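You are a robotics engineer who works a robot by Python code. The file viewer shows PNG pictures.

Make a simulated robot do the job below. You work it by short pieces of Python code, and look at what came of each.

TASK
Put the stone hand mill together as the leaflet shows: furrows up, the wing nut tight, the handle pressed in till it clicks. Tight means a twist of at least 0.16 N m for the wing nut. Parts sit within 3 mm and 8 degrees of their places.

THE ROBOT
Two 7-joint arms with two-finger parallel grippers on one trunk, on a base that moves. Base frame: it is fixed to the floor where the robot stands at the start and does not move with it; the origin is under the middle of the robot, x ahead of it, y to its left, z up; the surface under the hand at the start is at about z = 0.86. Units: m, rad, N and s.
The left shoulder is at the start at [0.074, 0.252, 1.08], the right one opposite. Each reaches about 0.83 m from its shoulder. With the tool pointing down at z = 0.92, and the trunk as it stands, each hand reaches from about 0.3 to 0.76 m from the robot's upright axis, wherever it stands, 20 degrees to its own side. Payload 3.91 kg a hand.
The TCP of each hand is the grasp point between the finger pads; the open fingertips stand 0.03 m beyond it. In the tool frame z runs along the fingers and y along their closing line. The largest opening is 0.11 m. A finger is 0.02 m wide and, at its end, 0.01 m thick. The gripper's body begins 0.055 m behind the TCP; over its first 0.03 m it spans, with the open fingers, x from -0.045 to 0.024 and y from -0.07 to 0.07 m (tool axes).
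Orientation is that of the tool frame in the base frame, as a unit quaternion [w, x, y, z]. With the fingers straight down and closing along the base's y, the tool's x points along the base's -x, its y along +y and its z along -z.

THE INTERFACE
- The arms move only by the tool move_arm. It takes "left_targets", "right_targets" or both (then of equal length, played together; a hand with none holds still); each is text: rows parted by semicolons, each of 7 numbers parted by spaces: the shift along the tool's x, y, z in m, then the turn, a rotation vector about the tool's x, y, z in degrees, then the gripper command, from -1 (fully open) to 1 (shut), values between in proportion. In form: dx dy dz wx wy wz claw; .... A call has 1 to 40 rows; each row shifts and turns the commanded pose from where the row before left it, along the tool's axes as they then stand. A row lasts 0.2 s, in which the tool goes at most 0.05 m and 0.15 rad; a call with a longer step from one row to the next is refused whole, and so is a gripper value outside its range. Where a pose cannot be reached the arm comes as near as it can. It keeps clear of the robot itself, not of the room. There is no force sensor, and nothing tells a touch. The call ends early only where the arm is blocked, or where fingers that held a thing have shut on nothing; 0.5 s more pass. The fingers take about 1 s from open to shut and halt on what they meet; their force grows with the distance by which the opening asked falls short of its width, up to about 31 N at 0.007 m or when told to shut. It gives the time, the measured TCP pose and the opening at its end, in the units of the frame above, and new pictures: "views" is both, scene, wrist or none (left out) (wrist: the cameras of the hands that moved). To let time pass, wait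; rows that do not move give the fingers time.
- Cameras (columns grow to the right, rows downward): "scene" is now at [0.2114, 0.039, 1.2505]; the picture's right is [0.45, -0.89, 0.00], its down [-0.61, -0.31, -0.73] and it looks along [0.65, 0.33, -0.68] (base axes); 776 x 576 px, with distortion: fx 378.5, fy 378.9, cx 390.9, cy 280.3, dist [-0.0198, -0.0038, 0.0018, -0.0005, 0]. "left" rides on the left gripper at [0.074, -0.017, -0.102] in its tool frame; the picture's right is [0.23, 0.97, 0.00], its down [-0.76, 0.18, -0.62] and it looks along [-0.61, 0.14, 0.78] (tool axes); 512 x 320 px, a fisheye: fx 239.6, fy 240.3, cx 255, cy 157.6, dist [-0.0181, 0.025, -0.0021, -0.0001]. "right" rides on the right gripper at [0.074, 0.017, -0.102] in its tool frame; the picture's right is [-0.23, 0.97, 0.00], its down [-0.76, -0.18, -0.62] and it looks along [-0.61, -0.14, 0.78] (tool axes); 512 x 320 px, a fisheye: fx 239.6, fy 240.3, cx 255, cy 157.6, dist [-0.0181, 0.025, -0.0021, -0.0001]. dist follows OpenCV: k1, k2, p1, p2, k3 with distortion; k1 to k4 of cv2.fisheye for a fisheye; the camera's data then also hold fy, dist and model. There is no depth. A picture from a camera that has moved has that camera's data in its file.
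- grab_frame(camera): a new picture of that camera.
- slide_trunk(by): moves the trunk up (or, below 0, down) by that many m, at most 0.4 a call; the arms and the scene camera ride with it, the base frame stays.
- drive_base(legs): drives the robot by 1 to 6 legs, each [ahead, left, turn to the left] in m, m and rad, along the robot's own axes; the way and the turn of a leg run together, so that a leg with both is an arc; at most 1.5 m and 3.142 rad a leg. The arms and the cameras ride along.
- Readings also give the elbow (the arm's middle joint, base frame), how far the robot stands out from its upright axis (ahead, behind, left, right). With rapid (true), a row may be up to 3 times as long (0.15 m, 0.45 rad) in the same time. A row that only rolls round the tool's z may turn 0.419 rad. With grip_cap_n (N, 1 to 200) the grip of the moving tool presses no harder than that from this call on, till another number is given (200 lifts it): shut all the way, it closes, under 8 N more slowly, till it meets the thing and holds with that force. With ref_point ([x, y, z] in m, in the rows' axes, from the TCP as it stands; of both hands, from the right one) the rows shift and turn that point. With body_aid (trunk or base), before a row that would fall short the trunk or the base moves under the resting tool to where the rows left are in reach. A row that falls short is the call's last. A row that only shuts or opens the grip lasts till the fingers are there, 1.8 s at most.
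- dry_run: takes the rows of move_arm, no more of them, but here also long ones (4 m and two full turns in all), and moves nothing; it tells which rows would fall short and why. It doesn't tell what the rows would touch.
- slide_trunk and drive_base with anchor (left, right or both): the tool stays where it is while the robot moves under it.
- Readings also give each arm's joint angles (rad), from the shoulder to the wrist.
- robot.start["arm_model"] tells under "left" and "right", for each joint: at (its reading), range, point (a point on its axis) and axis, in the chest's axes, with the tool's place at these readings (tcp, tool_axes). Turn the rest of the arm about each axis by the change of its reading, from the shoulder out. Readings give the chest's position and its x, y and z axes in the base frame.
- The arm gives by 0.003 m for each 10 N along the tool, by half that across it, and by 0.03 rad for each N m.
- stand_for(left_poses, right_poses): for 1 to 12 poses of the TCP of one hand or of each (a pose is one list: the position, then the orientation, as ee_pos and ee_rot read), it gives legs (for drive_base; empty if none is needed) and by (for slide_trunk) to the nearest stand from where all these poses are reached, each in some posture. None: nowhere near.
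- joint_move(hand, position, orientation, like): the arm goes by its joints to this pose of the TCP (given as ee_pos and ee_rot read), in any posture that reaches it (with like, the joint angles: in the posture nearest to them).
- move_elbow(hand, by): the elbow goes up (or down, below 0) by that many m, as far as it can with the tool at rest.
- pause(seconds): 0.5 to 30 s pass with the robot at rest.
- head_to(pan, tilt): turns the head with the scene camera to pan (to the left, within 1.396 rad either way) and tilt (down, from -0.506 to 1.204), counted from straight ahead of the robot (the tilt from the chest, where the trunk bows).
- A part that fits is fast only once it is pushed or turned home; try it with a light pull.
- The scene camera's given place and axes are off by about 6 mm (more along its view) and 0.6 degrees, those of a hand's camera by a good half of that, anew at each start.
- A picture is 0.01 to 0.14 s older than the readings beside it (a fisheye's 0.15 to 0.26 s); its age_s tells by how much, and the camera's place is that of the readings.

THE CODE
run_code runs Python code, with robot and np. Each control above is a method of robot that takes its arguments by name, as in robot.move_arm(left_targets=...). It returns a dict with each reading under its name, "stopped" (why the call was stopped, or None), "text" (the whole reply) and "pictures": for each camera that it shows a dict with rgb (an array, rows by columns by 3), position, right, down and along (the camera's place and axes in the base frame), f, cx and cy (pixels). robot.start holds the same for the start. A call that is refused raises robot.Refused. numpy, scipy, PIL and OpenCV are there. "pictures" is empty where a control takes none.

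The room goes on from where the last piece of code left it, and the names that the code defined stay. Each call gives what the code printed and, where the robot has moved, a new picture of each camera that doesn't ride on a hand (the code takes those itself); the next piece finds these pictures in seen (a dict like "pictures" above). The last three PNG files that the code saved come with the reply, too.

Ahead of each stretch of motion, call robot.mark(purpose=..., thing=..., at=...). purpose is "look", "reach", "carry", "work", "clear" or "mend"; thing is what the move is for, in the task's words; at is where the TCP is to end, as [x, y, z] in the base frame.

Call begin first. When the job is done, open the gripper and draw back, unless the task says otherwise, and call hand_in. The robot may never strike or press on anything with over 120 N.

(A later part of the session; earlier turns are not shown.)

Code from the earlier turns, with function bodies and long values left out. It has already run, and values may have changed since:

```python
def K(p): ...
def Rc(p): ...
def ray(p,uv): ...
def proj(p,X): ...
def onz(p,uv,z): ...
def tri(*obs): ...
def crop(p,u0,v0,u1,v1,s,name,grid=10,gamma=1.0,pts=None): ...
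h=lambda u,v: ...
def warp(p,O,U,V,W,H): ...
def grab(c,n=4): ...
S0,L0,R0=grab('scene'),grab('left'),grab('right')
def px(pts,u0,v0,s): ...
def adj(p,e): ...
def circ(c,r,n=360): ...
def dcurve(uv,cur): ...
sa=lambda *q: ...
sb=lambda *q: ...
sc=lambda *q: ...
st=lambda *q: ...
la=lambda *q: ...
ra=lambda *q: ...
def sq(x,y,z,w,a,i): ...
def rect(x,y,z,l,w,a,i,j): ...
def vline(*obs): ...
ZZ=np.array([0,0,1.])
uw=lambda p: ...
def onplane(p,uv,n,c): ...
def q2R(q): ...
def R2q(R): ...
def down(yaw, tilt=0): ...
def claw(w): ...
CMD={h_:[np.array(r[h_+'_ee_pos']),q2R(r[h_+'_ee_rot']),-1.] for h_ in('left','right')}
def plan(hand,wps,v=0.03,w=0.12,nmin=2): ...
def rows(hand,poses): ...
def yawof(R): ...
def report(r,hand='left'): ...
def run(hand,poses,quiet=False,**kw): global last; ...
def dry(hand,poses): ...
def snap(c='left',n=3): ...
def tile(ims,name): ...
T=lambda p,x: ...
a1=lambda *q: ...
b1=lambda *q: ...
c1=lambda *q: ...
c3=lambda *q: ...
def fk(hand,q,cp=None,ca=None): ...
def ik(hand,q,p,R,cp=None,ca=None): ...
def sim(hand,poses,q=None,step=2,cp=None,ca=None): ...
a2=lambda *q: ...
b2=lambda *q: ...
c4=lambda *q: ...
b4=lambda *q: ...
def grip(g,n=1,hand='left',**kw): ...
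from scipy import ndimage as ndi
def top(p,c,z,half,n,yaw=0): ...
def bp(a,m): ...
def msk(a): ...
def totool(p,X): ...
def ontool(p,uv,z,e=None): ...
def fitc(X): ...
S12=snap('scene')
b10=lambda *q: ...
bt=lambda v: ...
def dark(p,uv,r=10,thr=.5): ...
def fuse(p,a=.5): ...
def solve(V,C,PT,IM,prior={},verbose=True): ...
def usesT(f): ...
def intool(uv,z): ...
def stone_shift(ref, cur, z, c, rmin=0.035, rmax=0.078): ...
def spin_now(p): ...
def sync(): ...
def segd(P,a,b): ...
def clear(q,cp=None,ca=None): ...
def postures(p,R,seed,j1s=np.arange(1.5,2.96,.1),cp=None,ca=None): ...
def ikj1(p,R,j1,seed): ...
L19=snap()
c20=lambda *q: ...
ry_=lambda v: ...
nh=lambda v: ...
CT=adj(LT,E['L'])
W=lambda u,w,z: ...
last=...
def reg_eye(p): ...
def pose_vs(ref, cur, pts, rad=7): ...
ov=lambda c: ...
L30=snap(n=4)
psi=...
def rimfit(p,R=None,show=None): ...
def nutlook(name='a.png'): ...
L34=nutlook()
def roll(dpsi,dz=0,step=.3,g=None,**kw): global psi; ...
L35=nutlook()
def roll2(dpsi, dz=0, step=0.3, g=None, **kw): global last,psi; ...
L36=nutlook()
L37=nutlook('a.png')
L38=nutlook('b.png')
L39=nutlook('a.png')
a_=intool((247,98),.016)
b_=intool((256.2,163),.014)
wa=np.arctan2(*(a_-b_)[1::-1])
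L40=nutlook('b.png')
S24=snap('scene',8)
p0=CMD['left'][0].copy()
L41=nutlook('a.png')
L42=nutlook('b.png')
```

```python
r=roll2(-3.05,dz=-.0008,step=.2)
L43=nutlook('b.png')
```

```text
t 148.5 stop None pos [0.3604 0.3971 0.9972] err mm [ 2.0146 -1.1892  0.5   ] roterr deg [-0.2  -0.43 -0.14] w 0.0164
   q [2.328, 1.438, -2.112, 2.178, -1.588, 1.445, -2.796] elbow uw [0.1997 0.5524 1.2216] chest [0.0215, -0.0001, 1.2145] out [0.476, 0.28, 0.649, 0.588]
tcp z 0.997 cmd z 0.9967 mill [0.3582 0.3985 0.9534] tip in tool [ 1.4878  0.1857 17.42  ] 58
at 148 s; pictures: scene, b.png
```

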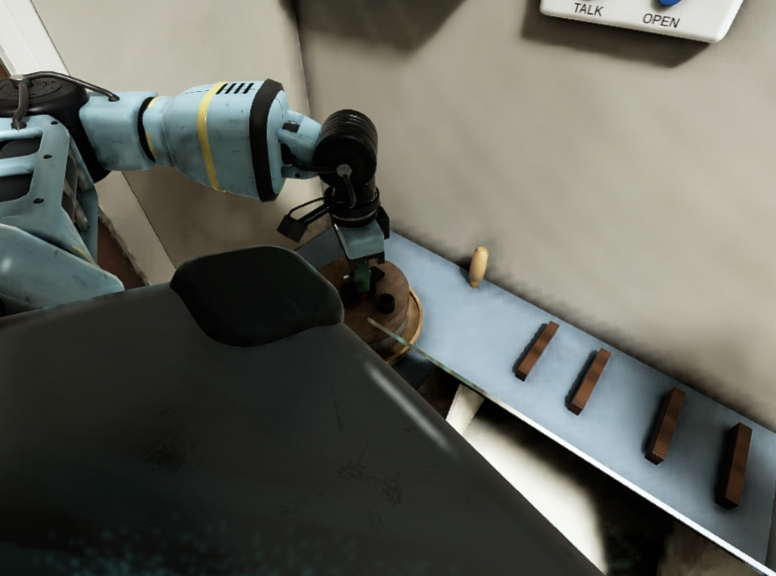

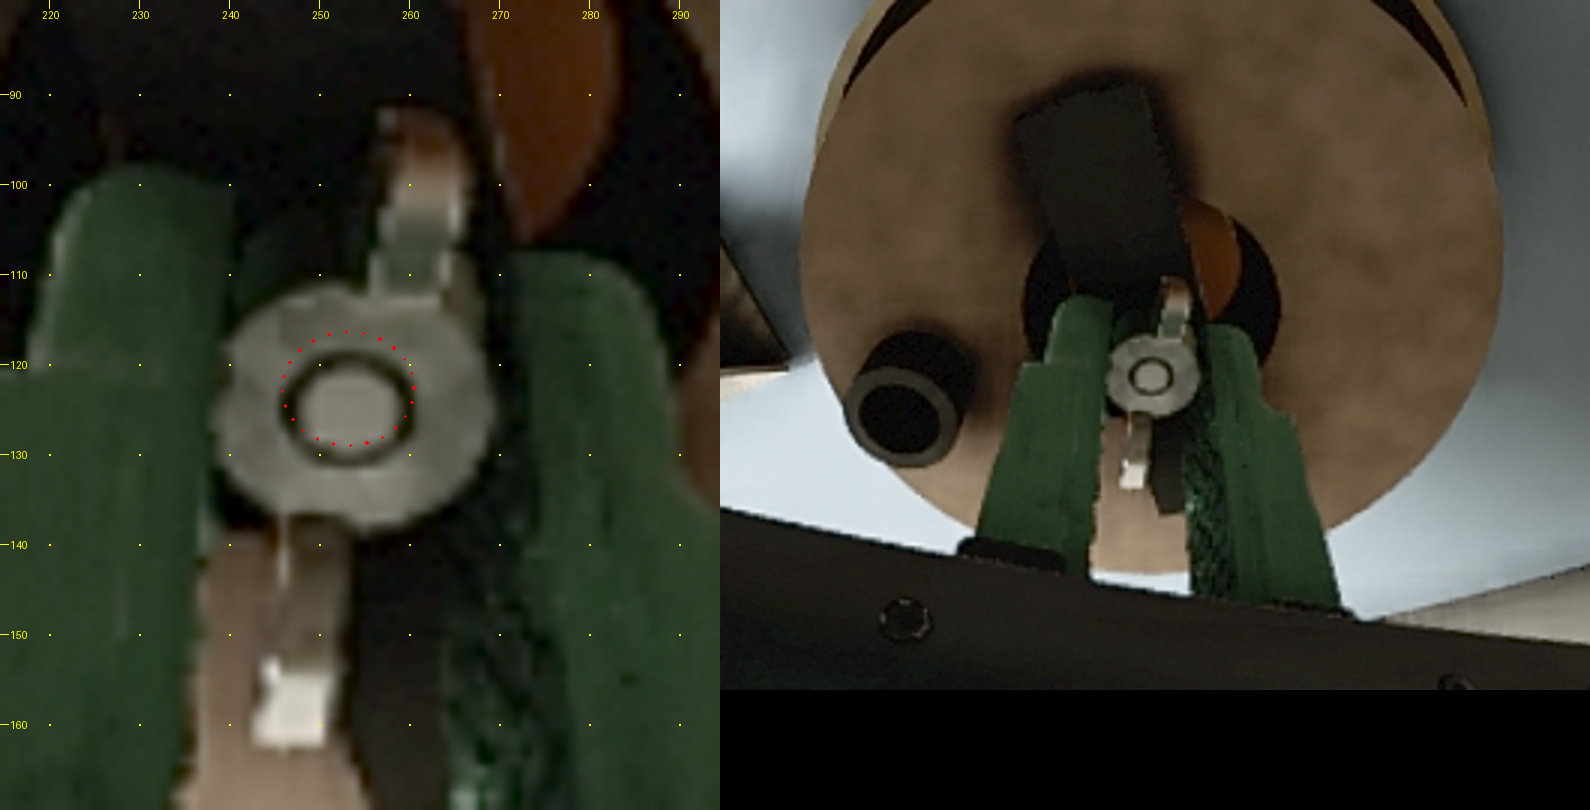

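```python
def hubc(p):
    a=np.sqrt(p['rgb'].astype(float)).sum(2);best=None;ang=np.linspace(0,2*np.pi,48,endpoint=False)
    for u in np.arange(250,256.1,.25):
        for w in np.arange(119,131.1,.25):
            f=lambda k:ndi.map_coordinates(a,[w-.4+13.5*k*np.sin(ang),u+15.7*k*np.cos(ang)],order=1)
            s=np.minimum(np.abs(f(.94)-f(1.06)),6).sum()
            if best is None or s>best[0]: best=(s,u,w)
    return np.array(best[1:])
def wingang(p,z=.02):
    uv=hubc(p);c=intool(uv,z);a=np.sqrt(p['rgb'].astype(float));rs=np.linspace(.011,.0205,10);zs=-np.interp(rs,[.009,.017,.0205],[0,.0075,.006]);S=[];ths=np.arange(-50,50.1,1)
    for th in np.radians(ths):
        e=np.array([np.cos(th),np.sin(th),0]);n=np.array([-e[1],e[0],0]);s=0
        for sg in(1,-1):
            B=c+sg*rs[:,None]*e+zs[:,None]*ZZ
            def col(o):
                q=proj(CT,B+o*n);return np.stack([ndi.map_coordinates(a[...,k],q[:,::-1].T,order=1) for k in range(3)],1)
            d1=np.linalg.norm(col(.0013)-col(.0029),axis=1);d2=np.linalg.norm(col(-.0013)-col(-.0029),axis=1);s+=np.sqrt(d1*d2).sum()
        S.append(s)
    i=int(np.argmax(S));return -ths[i],round(S[i],1),uv
for p in (L30,L34,L35,L36,L37,L38,L39,L40,L41,L42,L43): print(wingang(p))
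print(psi,last['left_joint angles'][6])
```

```text
(np.float64(-0.0), np.float64(99.0), array([253.25, 123.5 ]))
(np.float64(1.0), np.float64(192.7), array([254., 123.]))
(np.float64(2.0), np.float64(121.1), array([252.75, 124.25]))
(np.float64(3.0), np.float64(196.0), array([253.  , 122.75]))
(np.float64(20.0), np.float64(172.9), array([252.75, 126.  ]))
(np.float64(21.0), np.float64(155.3), array([252.25, 126.5 ]))
(np.float64(21.0), np.float64(194.3), array([252.25, 124.25]))
(np.float64(1.0), np.float64(195.5), array([253.5, 122.5]))
(np.float64(-0.0), np.float64(193.1), array([254., 125.]))
(np.float64(-0.0), np.float64(194.9), array([253.75, 124.5 ]))
(np.float64(1.0), np.float64(144.4), array([254.25, 124.75]))
-0.37779291788251923 -2.796
at 148 s; pictures: none, as the robot has not moved
```

```python
def stroke():
    th=wingang(snap(n=1))[0]
    grip(claw(.052),quiet=True)
    B=np.pi+np.radians(th+14);roll2(B,step=.39)
    grip(1,quiet=True);p=snap(n=1);t0=wingang(p);print('start',t0)
    tot=last['left_joint angles'][6]+2.8
    for i in range(4):
        r=roll2(-tot/4,dz=-.00015,step=.23);p=snap(n=1);t=wingang(p);print('   wing',t)
        if t[0]-t0[0]>6 or r['stopped'] or r['left_gripper_width']>.018: return False
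    return True
_rep=report
def report(r,hand='left'):
    p=np.array(r[hand+'_ee_pos']);R=q2R(r[hand+'_ee_rot'])
    print('t',r['time'],r['stopped'],p,'err',((p-CMD[hand][0])*1e3).round(1),np.degrees((R*CMD[hand][1].inv()).as_rotvec()).round(2),'w',r[hand+'_gripper_width'],'j7',r[hand+'_joint angles'][6],'elbow',uw(r[hand+'_elbow']).round(3))
for k in range(2):
    ok=stroke()
    if not ok: break
print(ok);L44=nutlook('b.png')
```

```text
t 151.8 None [0.3543 0.4005 0.9969] err [0.1 0.3 0.2] [-0.11  0.01 -0.01] w 0.0515 j7 0.607 elbow [0.197 0.557 1.22 ]
start (np.float64(-16.0), np.float64(128.9), array([254. , 124.5]))
t 154.0 None [0.3544 0.4024 0.9963] err [-1.1  0.7 -0.3] [-0.   -0.   -0.29] w 0.0161 j7 -0.258 elbow [0.198 0.558 1.221]
   wing (np.float64(-15.0), np.float64(108.4), array([254. , 124.5]))
t 155.3 None [0.3569 0.4024 0.997 ] err [-0.5  0.8  0.6] [ 0.39 -0.13  0.14] w 0.0161 j7 -1.103 elbow [0.2   0.554 1.221]
   wing (np.float64(-16.0), np.float64(67.4), array([253.75, 125.  ]))
t 156.6 None [0.359  0.4006 0.9956] err [ 0.3  0.4 -0.7] [-0.03 -0.36 -0.18] w 0.0157 j7 -1.958 elbow [0.2   0.554 1.22 ]
   wing (np.float64(-21.0), np.float64(80.2), array([253.75, 125.25]))
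t 157.9 None [0.3593 0.3979 0.9961] err [ 0.9 -0.4 -0. ] [ 0.09 -0.13 -0.4 ] w 0.016 j7 -2.806 elbow [0.201 0.554 1.225]
   wing (np.float64(-23.0), np.float64(74.6), array([253.5 , 124.75]))
t 160.9 None [0.3544 0.4002 0.9973] err [-0.3 -0.9  1.2] [-0.08  0.14 -0.02] w 0.0515 j7 0.176 elbow [0.195 0.554 1.227]
start (np.float64(-12.0), np.float64(119.5), array([253.75, 126.  ]))
t 162.9 None [0.3563 0.4015 0.9967] err [ 0.1 -0.4  0.7] [-0.02  0.16 -0.39] w 0.0162 j7 -0.578 elbow [0.202 0.554 1.223]
   wing (np.float64(-8.0), np.float64(117.5), array([252.75, 126.25]))
t 164.0 None [0.3578 0.4003 0.9974] err [-0.  -1.1  1.6] [ 0.13  0.22 -0.11] w 0.0162 j7 -1.314 elbow [0.201 0.555 1.224]
   wing (np.float64(-14.0), np.float64(68.7), array([252.75, 126.25]))
t 165.2 None [0.3587 0.4001 0.9962] err [-0.   0.2  0.5] [-0.02  0.11 -0.13] w 0.0162 j7 -2.058 elbow [0.203 0.549 1.227]
   wing (np.float64(-14.0), np.float64(82.5), array([252.75, 125.75]))
t 166.4 None [0.3585 0.3991 0.9958] err [0.1 0.8 0.3] [ 0.    0.   -0.08] w 0.0162 j7 -2.798 elbow [0.202 0.553 1.224]
   wing (np.float64(-13.0), np.float64(98.3), array([253.5, 125.5]))
True
tcp z 0.9956 cmd z 0.9955 mill [0.3574 0.3983 0.9528] tip in tool [ 0.7925  0.0738 16.7317] 54
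at 166 s; pictures: scene, b.png
```

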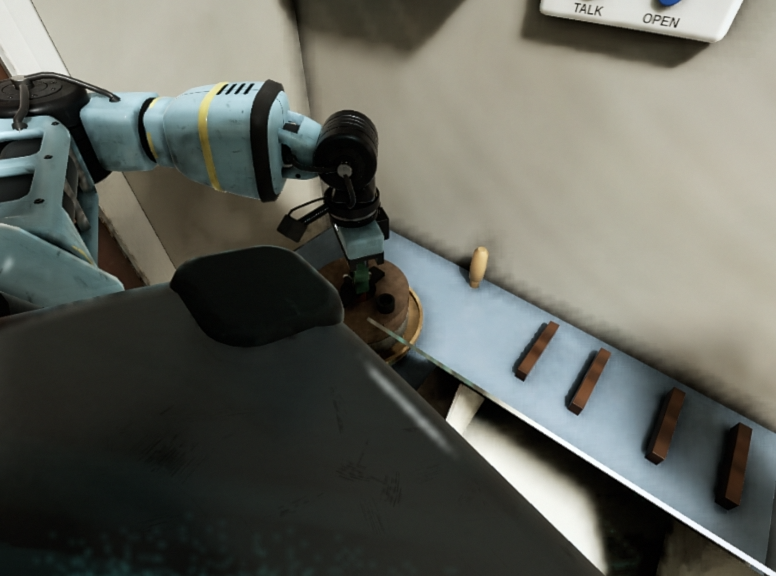

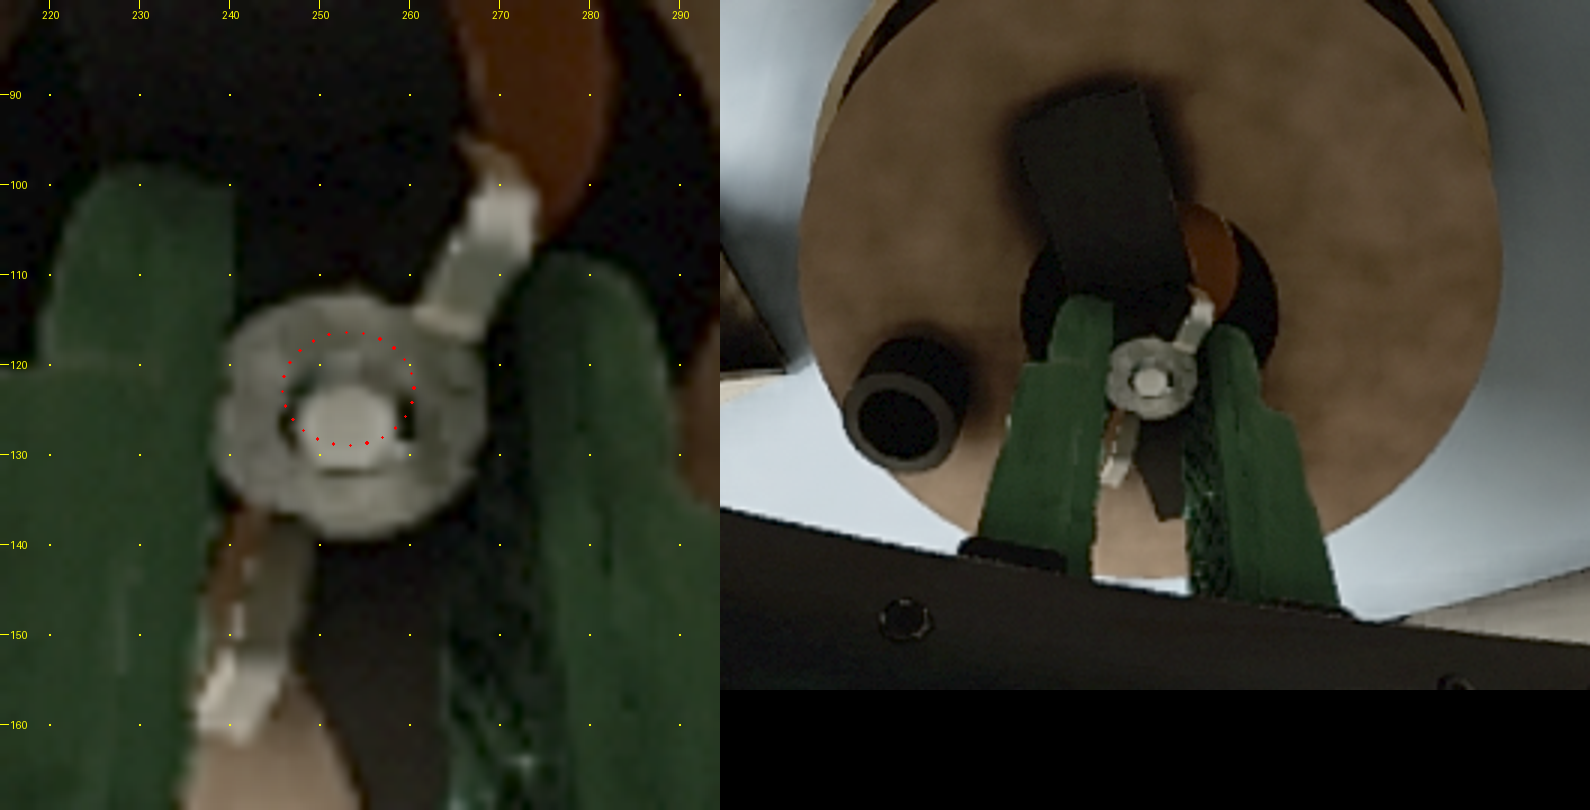

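```python
for k in range(2):
    ok=stroke()
    if not ok: break
print(ok);L45=nutlook('b.png')
```

```text
t 169.4 None [0.3542 0.4009 0.9963] err [-0.3  0.1  0.8] [ 0.23 -0.04  0.43] w 0.0526 j7 0.367 elbow [0.195 0.556 1.22 ]
start (np.float64(-13.0), np.float64(157.9), array([254.5, 124. ]))
t 171.3 None [0.3559 0.4019 0.996 ] err [-0.   0.1  0.6] [ 0.25 -0.03  0.17] w 0.0162 j7 -0.435 elbow [0.198 0.558 1.224]
   wing (np.float64(-13.0), np.float64(165.9), array([254.25, 123.75]))
t 172.5 None [0.3581 0.403  0.9959] err [0.4 1.5 0.7] [ 0.09  0.06 -0.09] w 0.0161 j7 -1.229 elbow [0.201 0.553 1.222]
   wing (np.float64(-16.0), np.float64(65.9), array([253.25, 124.  ]))
t 173.7 None [0.3587 0.4004 0.9966] err [0.  0.4 1.5] [-0.07 -0.25 -0.43] w 0.0157 j7 -2.021 elbow [0.203 0.553 1.223]
   wing (np.float64(-23.0), np.float64(75.7), array([252.5 , 124.75]))
t 174.8 None [0.3593 0.3979 0.9961] err [ 0.9 -0.4  1.2] [ 0.05 -0.36 -0.14] w 0.0158 j7 -2.801 elbow [0.2   0.552 1.227]
   wing (np.float64(-23.0), np.float64(83.2), array([253.5, 124.5]))
t 177.8 None [0.3549 0.4009 0.9955] err [ 0.2 -0.2  0.6] [-0.05  0.25  0.08] w 0.052 j7 0.162 elbow [0.199 0.553 1.219]
start (np.float64(-10.0), np.float64(143.8), array([254.25, 125.  ]))
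t 179.7 None [0.3554 0.4025 0.9962] err [-0.8  0.6  1.4] [ 0.14  0.18 -0.14] w 0.0162 j7 -0.583 elbow [0.201 0.556 1.222]
   wing (np.float64(-9.0), np.float64(141.9), array([253.75, 124.  ]))
t 180.9 None [0.3576 0.4008 0.9953] err [-0.3 -0.6  0.7] [ 0.2   0.12 -0.12] w 0.0162 j7 -1.321 elbow [0.2   0.551 1.225]
   wing (np.float64(-10.0), np.float64(72.6), array([253.5 , 124.75]))
t 182.1 None [0.3592 0.4003 0.9956] err [0.5 0.4 1.1] [ 0.13 -0.09 -0.25] w 0.0162 j7 -2.061 elbow [0.204 0.551 1.223]
   wing (np.float64(-10.0), np.float64(102.9), array([253.5 , 124.25]))
t 183.2 None [0.3581 0.3977 0.9968] err [-0.3 -0.6  2.5] [ 0.05 -0.36  0.03] w 0.0162 j7 -2.791 elbow [0.2   0.553 1.224]
   wing (np.float64(-11.0), np.float64(87.7), array([253.25, 125.25]))
True
tcp z 0.9967 cmd z 0.9943 mill [0.3576 0.3984 0.9546] tip in tool [ 1.1645  0.3889 16.0367] 55
at 183 s; pictures: scene, b.png
```

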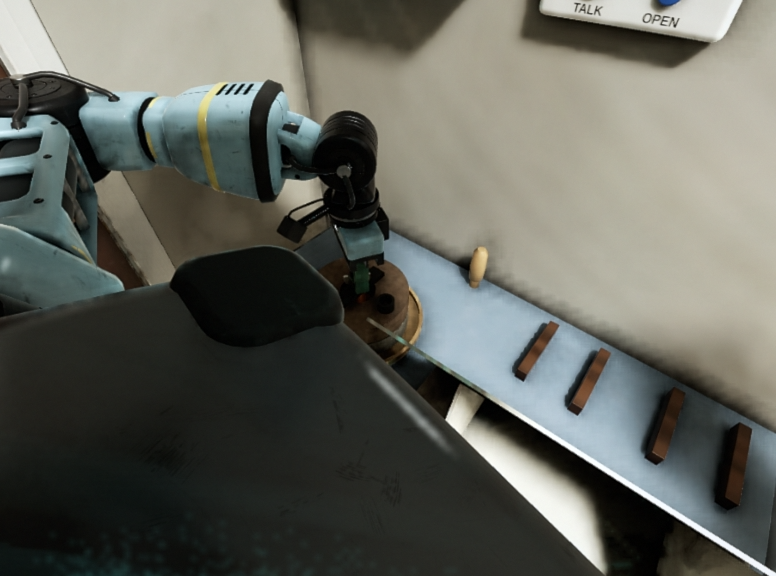

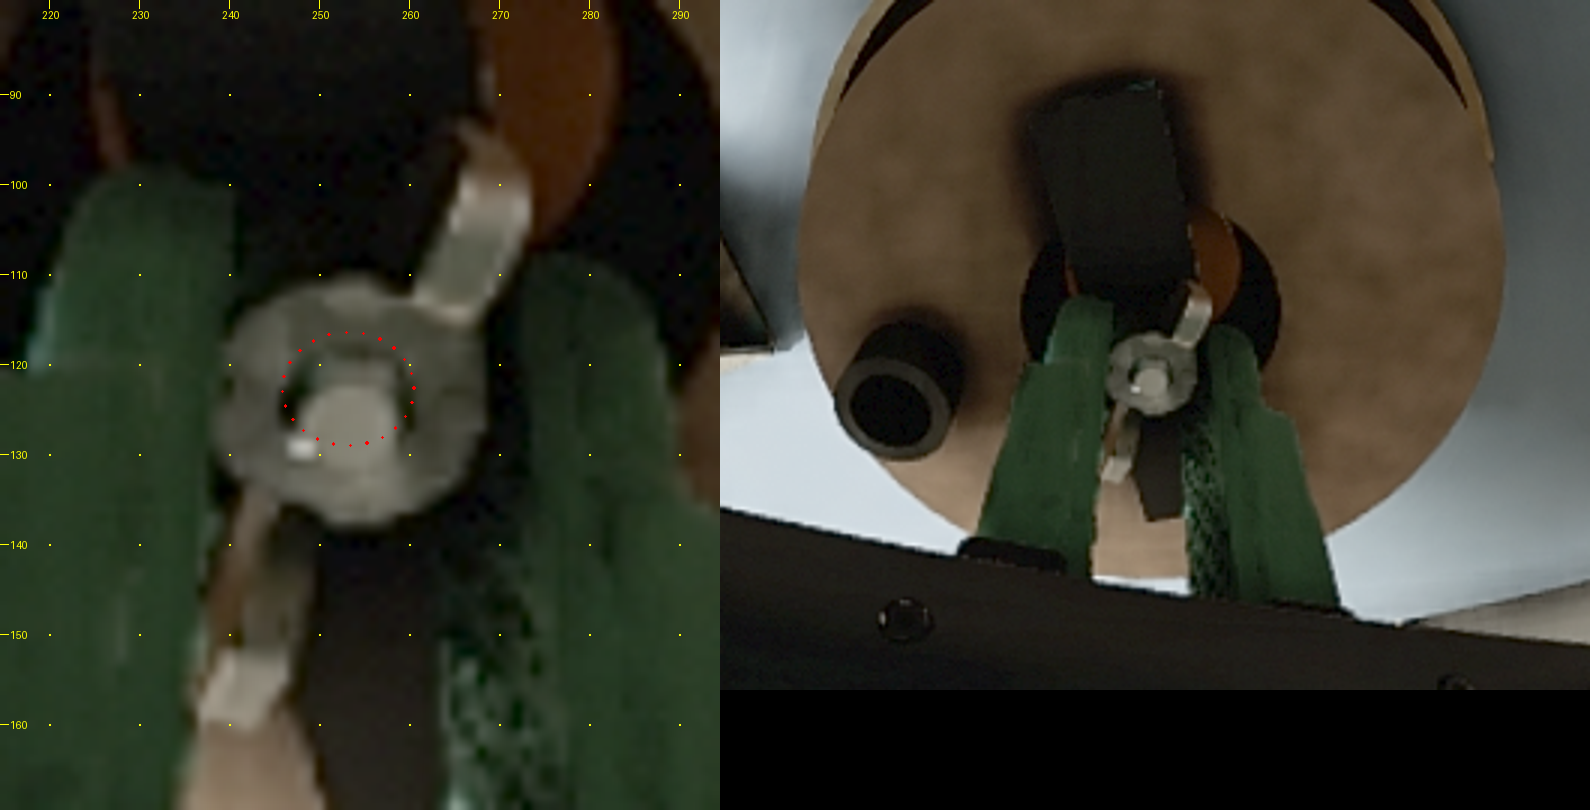

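```python
for k in range(2):
    ok=stroke()
    if not ok: break
print(ok);L46=nutlook('b.png')
```

```text
t 186.1 None [0.3548 0.4    0.9943] err [ 0.4 -0.7 -0. ] [ 0.02  0.11 -0.05] w 0.0526 j7 0.393 elbow [0.198 0.555 1.222]
start (np.float64(-14.0), np.float64(158.4), array([254.5 , 124.75]))
t 188.1 None [0.3554 0.4017 0.9933] err [-0.5 -0.1 -0.9] [-0.04  0.16  0.03] w 0.0162 j7 -0.41 elbow [0.198 0.554 1.222]
   wing (np.float64(-13.0), np.float64(140.8), array([254. , 124.5]))
t 189.3 None [0.3575 0.4023 0.994 ] err [-0.1  0.8 -0. ] [0. 0. 0.] w 0.0162 j7 -1.21 elbow [0.2   0.553 1.226]
   wing (np.float64(-19.0), np.float64(78.6), array([252.5, 124.5]))
t 190.4 None [0.3585 0.3995 0.9946] err [-0.2 -0.6  0.7] [ 0.14 -0.09  0.08] w 0.0158 j7 -2.0 elbow [0.201 0.554 1.224]
   wing (np.float64(-20.0), np.float64(82.2), array([254.25, 124.75]))
t 191.5 None [0.3572 0.3984 0.994 ] err [-1.2  0.1  0.3] [0.02 0.11 0.14] w 0.0157 j7 -2.789 elbow [0.201 0.554 1.222]
   wing (np.float64(-20.0), np.float64(88.7), array([254.25, 124.75]))
t 194.5 None [0.3539 0.4019 0.9952] err [-0.7  0.9  1.5] [-0.22  0.06  0.22] w 0.0519 j7 0.216 elbow [0.196 0.554 1.222]
start (np.float64(-12.0), np.float64(133.3), array([254.25, 124.5 ]))
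t 196.5 None [0.3551 0.401  0.9961] err [-1.1 -0.8  2.5] [-0.23 -0.12  0.26] w 0.0158 j7 -0.536 elbow [0.195 0.555 1.222]
   wing (np.float64(19.0), np.float64(115.8), array([254.25, 125.  ]))
False
tcp z 0.9964 cmd z 0.9936 mill [0.3551 0.4019 0.9547] tip in tool [ 0.2537  0.8998 15.5471] 55
at 197 s; pictures: scene, b.png
```

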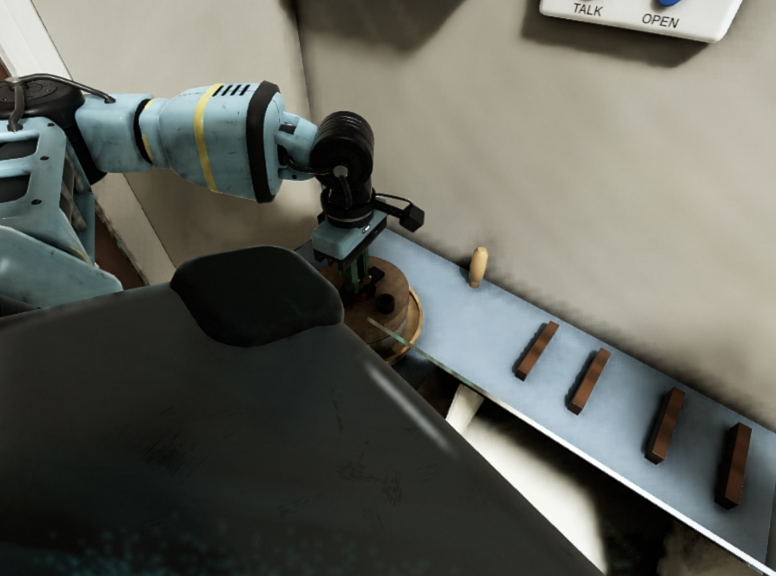

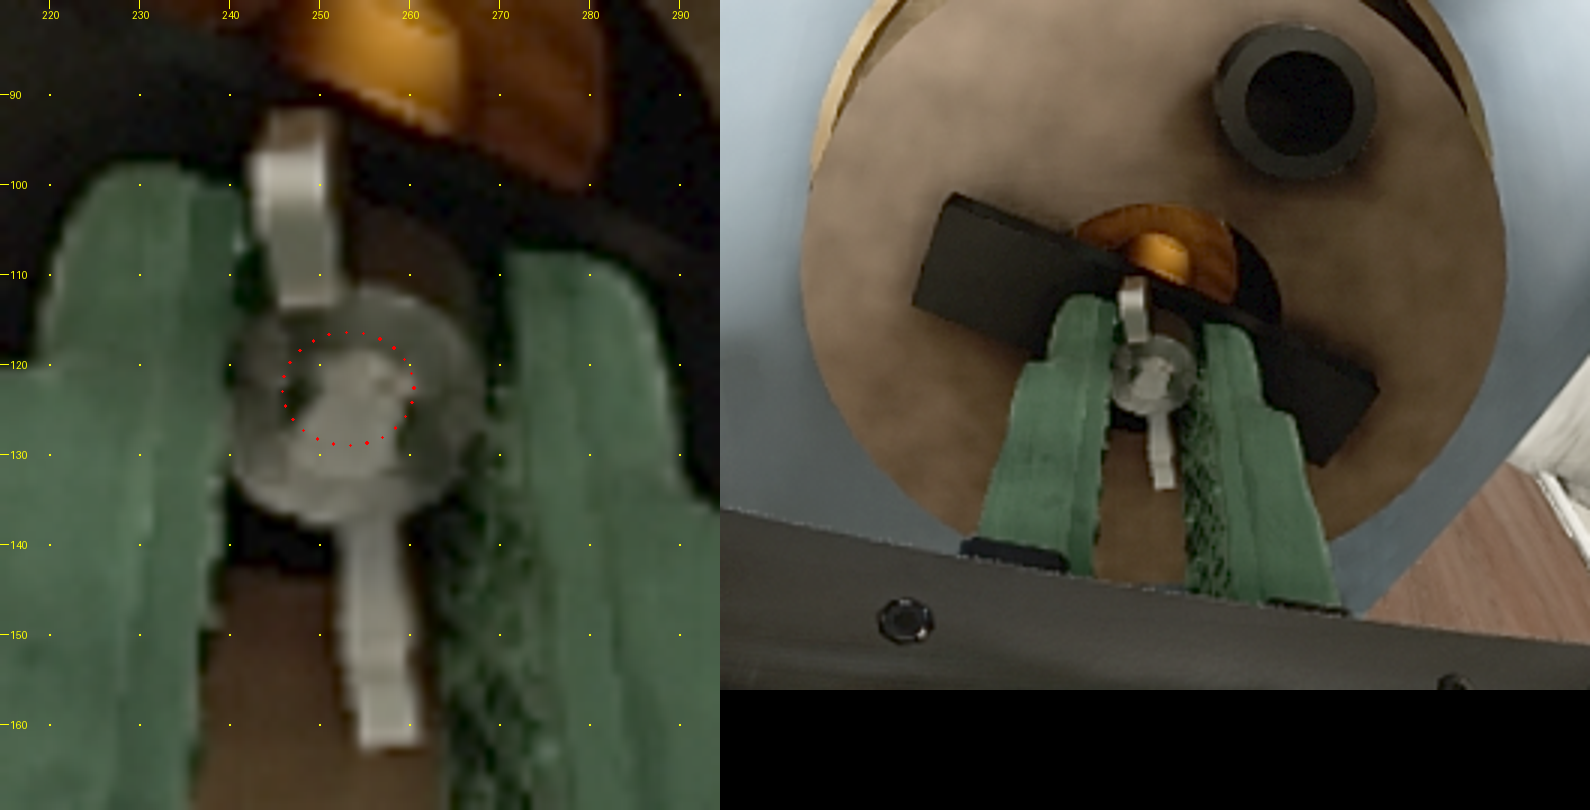

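```python
def nutyaw(p): return np.degrees(psi)+wingang(p)[0]
print(nutyaw(L46))
p0=CMD['left'][0].copy()
r=roll2(-.17,dz=.0008,step=.06,grip_cap_n=10);p=snap(n=2);print(wingang(p),nutyaw(p));w0=r['left_gripper_width']
for i in range(4):
    r=roll2(-.07);p=snap(n=2);print(wingang(p),nutyaw(p))
    re=np.degrees((q2R(r['left_ee_rot'])*CMD['left'][1].inv()).as_rotvec())[2]
    if r['left_gripper_width']>.0185 or re>.9 or r['stopped']: break
L47=nutlook('b.png')
```

```text
127.03634637201182
t 197.3 None [0.3554 0.3997 0.9949] err [-1.1 -2.2  0.5] [ 0.25 -0.06  0.05] w 0.0175 j7 -0.707 elbow [0.199 0.552 1.221]
(np.float64(35.0), np.float64(112.3), array([253.25, 125.5 ])) 133.29606385478783
t 198.0 None [0.3553 0.3995 0.9949] err [-1.4 -2.3  0.5] [-0.07 -0.25  0.01] w 0.0178 j7 -0.777 elbow [0.197 0.553 1.22 ]
(np.float64(31.0), np.float64(93.2), array([252. , 126.5])) 125.28535928887207
t 198.6 None [0.3554 0.3994 0.9949] err [-1.5 -2.4  0.5] [-0.08 -0.24  0.54] w 0.0181 j7 -0.838 elbow [0.2   0.551 1.222]
(np.float64(36.0), np.float64(104.5), array([251.75, 126.5 ])) 126.2746547229563
t 199.1 None [0.3555 0.3995 0.9949] err [-1.5 -2.3  0.5] [-0.09 -0.24  0.25] w 0.0181 j7 -0.913 elbow [0.2   0.551 1.222]
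(np.float64(37.0), np.float64(87.3), array([251.75, 126.25])) 123.26395015704054
t 199.8 None [0.3554 0.3996 0.9949] err [-1.8 -2.1  0.5] [-0.32  0.02  0.69] w 0.0198 j7 -0.979 elbow [0.2   0.551 1.222]
(np.float64(44.0), np.float64(115.0), array([252.25, 125.75])) 126.25324559112477
tcp z 0.9949 cmd z 0.9944 mill [0.3558 0.4028 0.9528] tip in tool [-1.324  0.455 16.065] 41
at 200 s; pictures: scene, b.png
```

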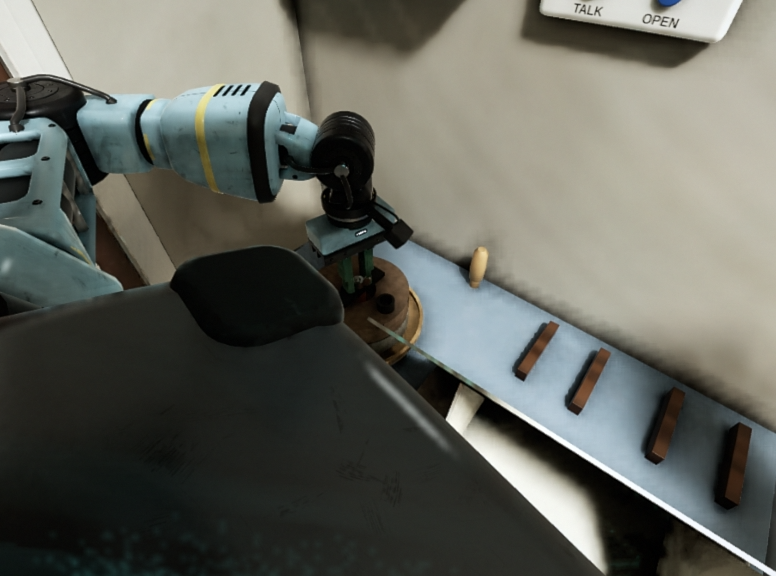

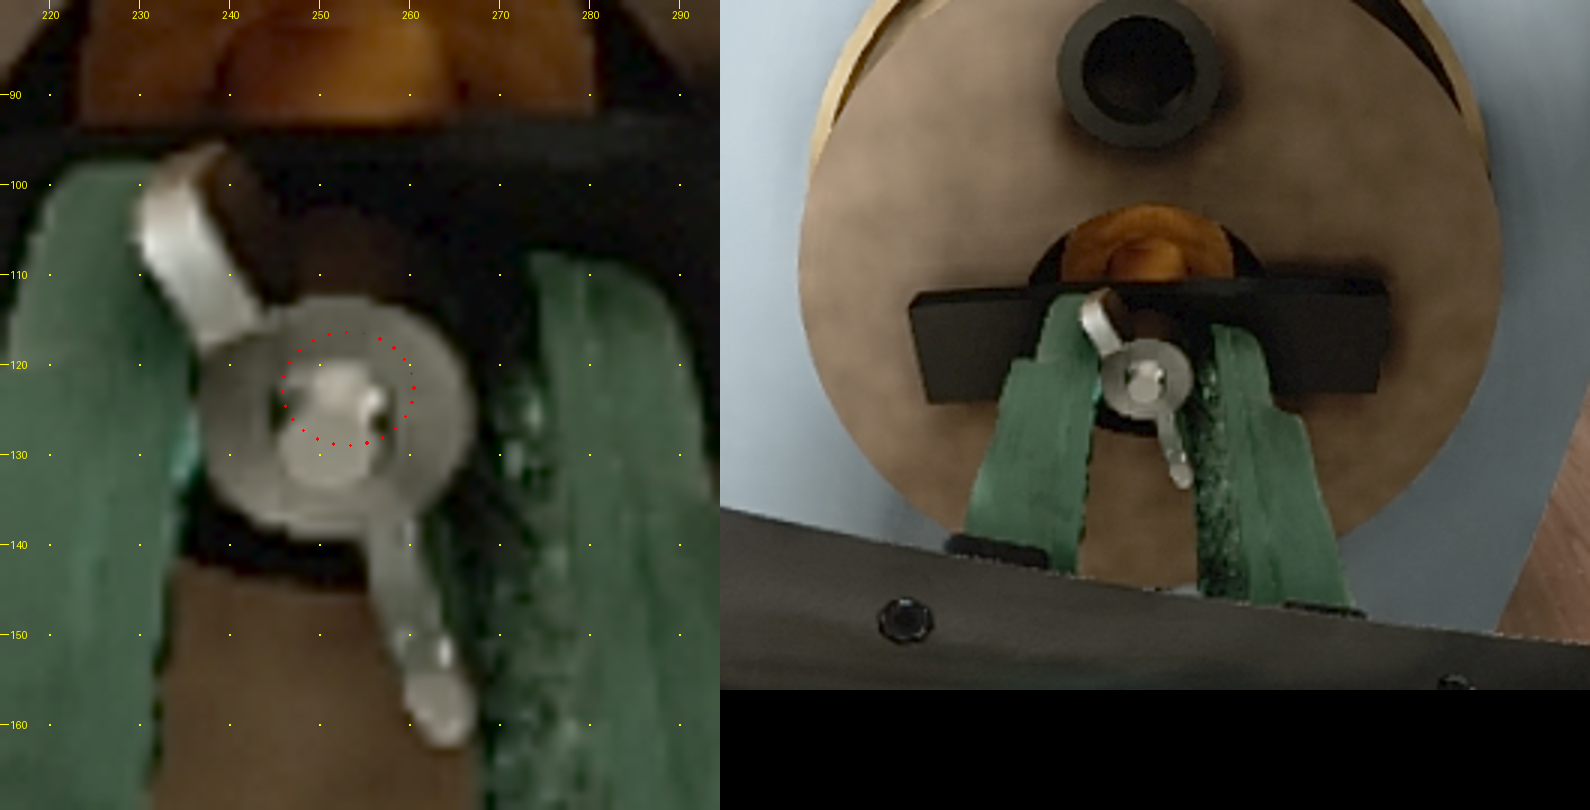

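```python
r=roll2(-.05,grip_cap_n=14);L48=nutlook('a.png');print(wingang(L48),nutyaw(L48))
p0=CMD['left'][0].copy()
robot.mark(purpose='clear',thing='wing nut',at=[p0[0],p0[1],1.035])
r=grip(claw(.05),grip_cap_n=200)
r=run('left',plan('left',[([p0[0],p0[1],1.035],None,None)],v=.015))
L49=snap(n=4);S25=snap('scene',6)
crop(L49,0,0,512,320,3,'b.png',grid=20,gamma=.6)
tile([crop(S0,305,200,345,272,12,None,gamma=.8),crop(S12,482,298,527,370,12,None,gamma=.8),crop(L19,395,135,445,200,12,None,gamma=.8)],'c.png')
```

```text
t 200.6 None [0.3553 0.3998 0.9949] err [-2.  -1.9  0.5] [-0.31  0.19  1.53] w 0.0207 j7 -1.014 elbow [0.2   0.556 1.223]
tcp z 0.9953 cmd z 0.9944 mill [0.3523 0.3984 0.959 ] tip in tool [ 3.0175  2.9711 10.1952] 38
(np.float64(44.0), np.float64(71.5), array([251.  , 125.75])) 123.38845661547064
t 201.3 None [0.3562 0.4007 0.9947] err [-1.1 -1.   0.3] [ 0.23 -0.1   0.06] w 0.0496 j7 -1.033 elbow [0.199 0.557 1.225]
t 202.4 None [0.3564 0.4015 1.0371] err [-0.9 -0.2  2.1] [ 0.15 -0.18  0.06] w 0.0496 j7 -1.042 elbow [0.197 0.556 1.225]
at 202 s; pictures: scene, a.png, b.png, c.png
```

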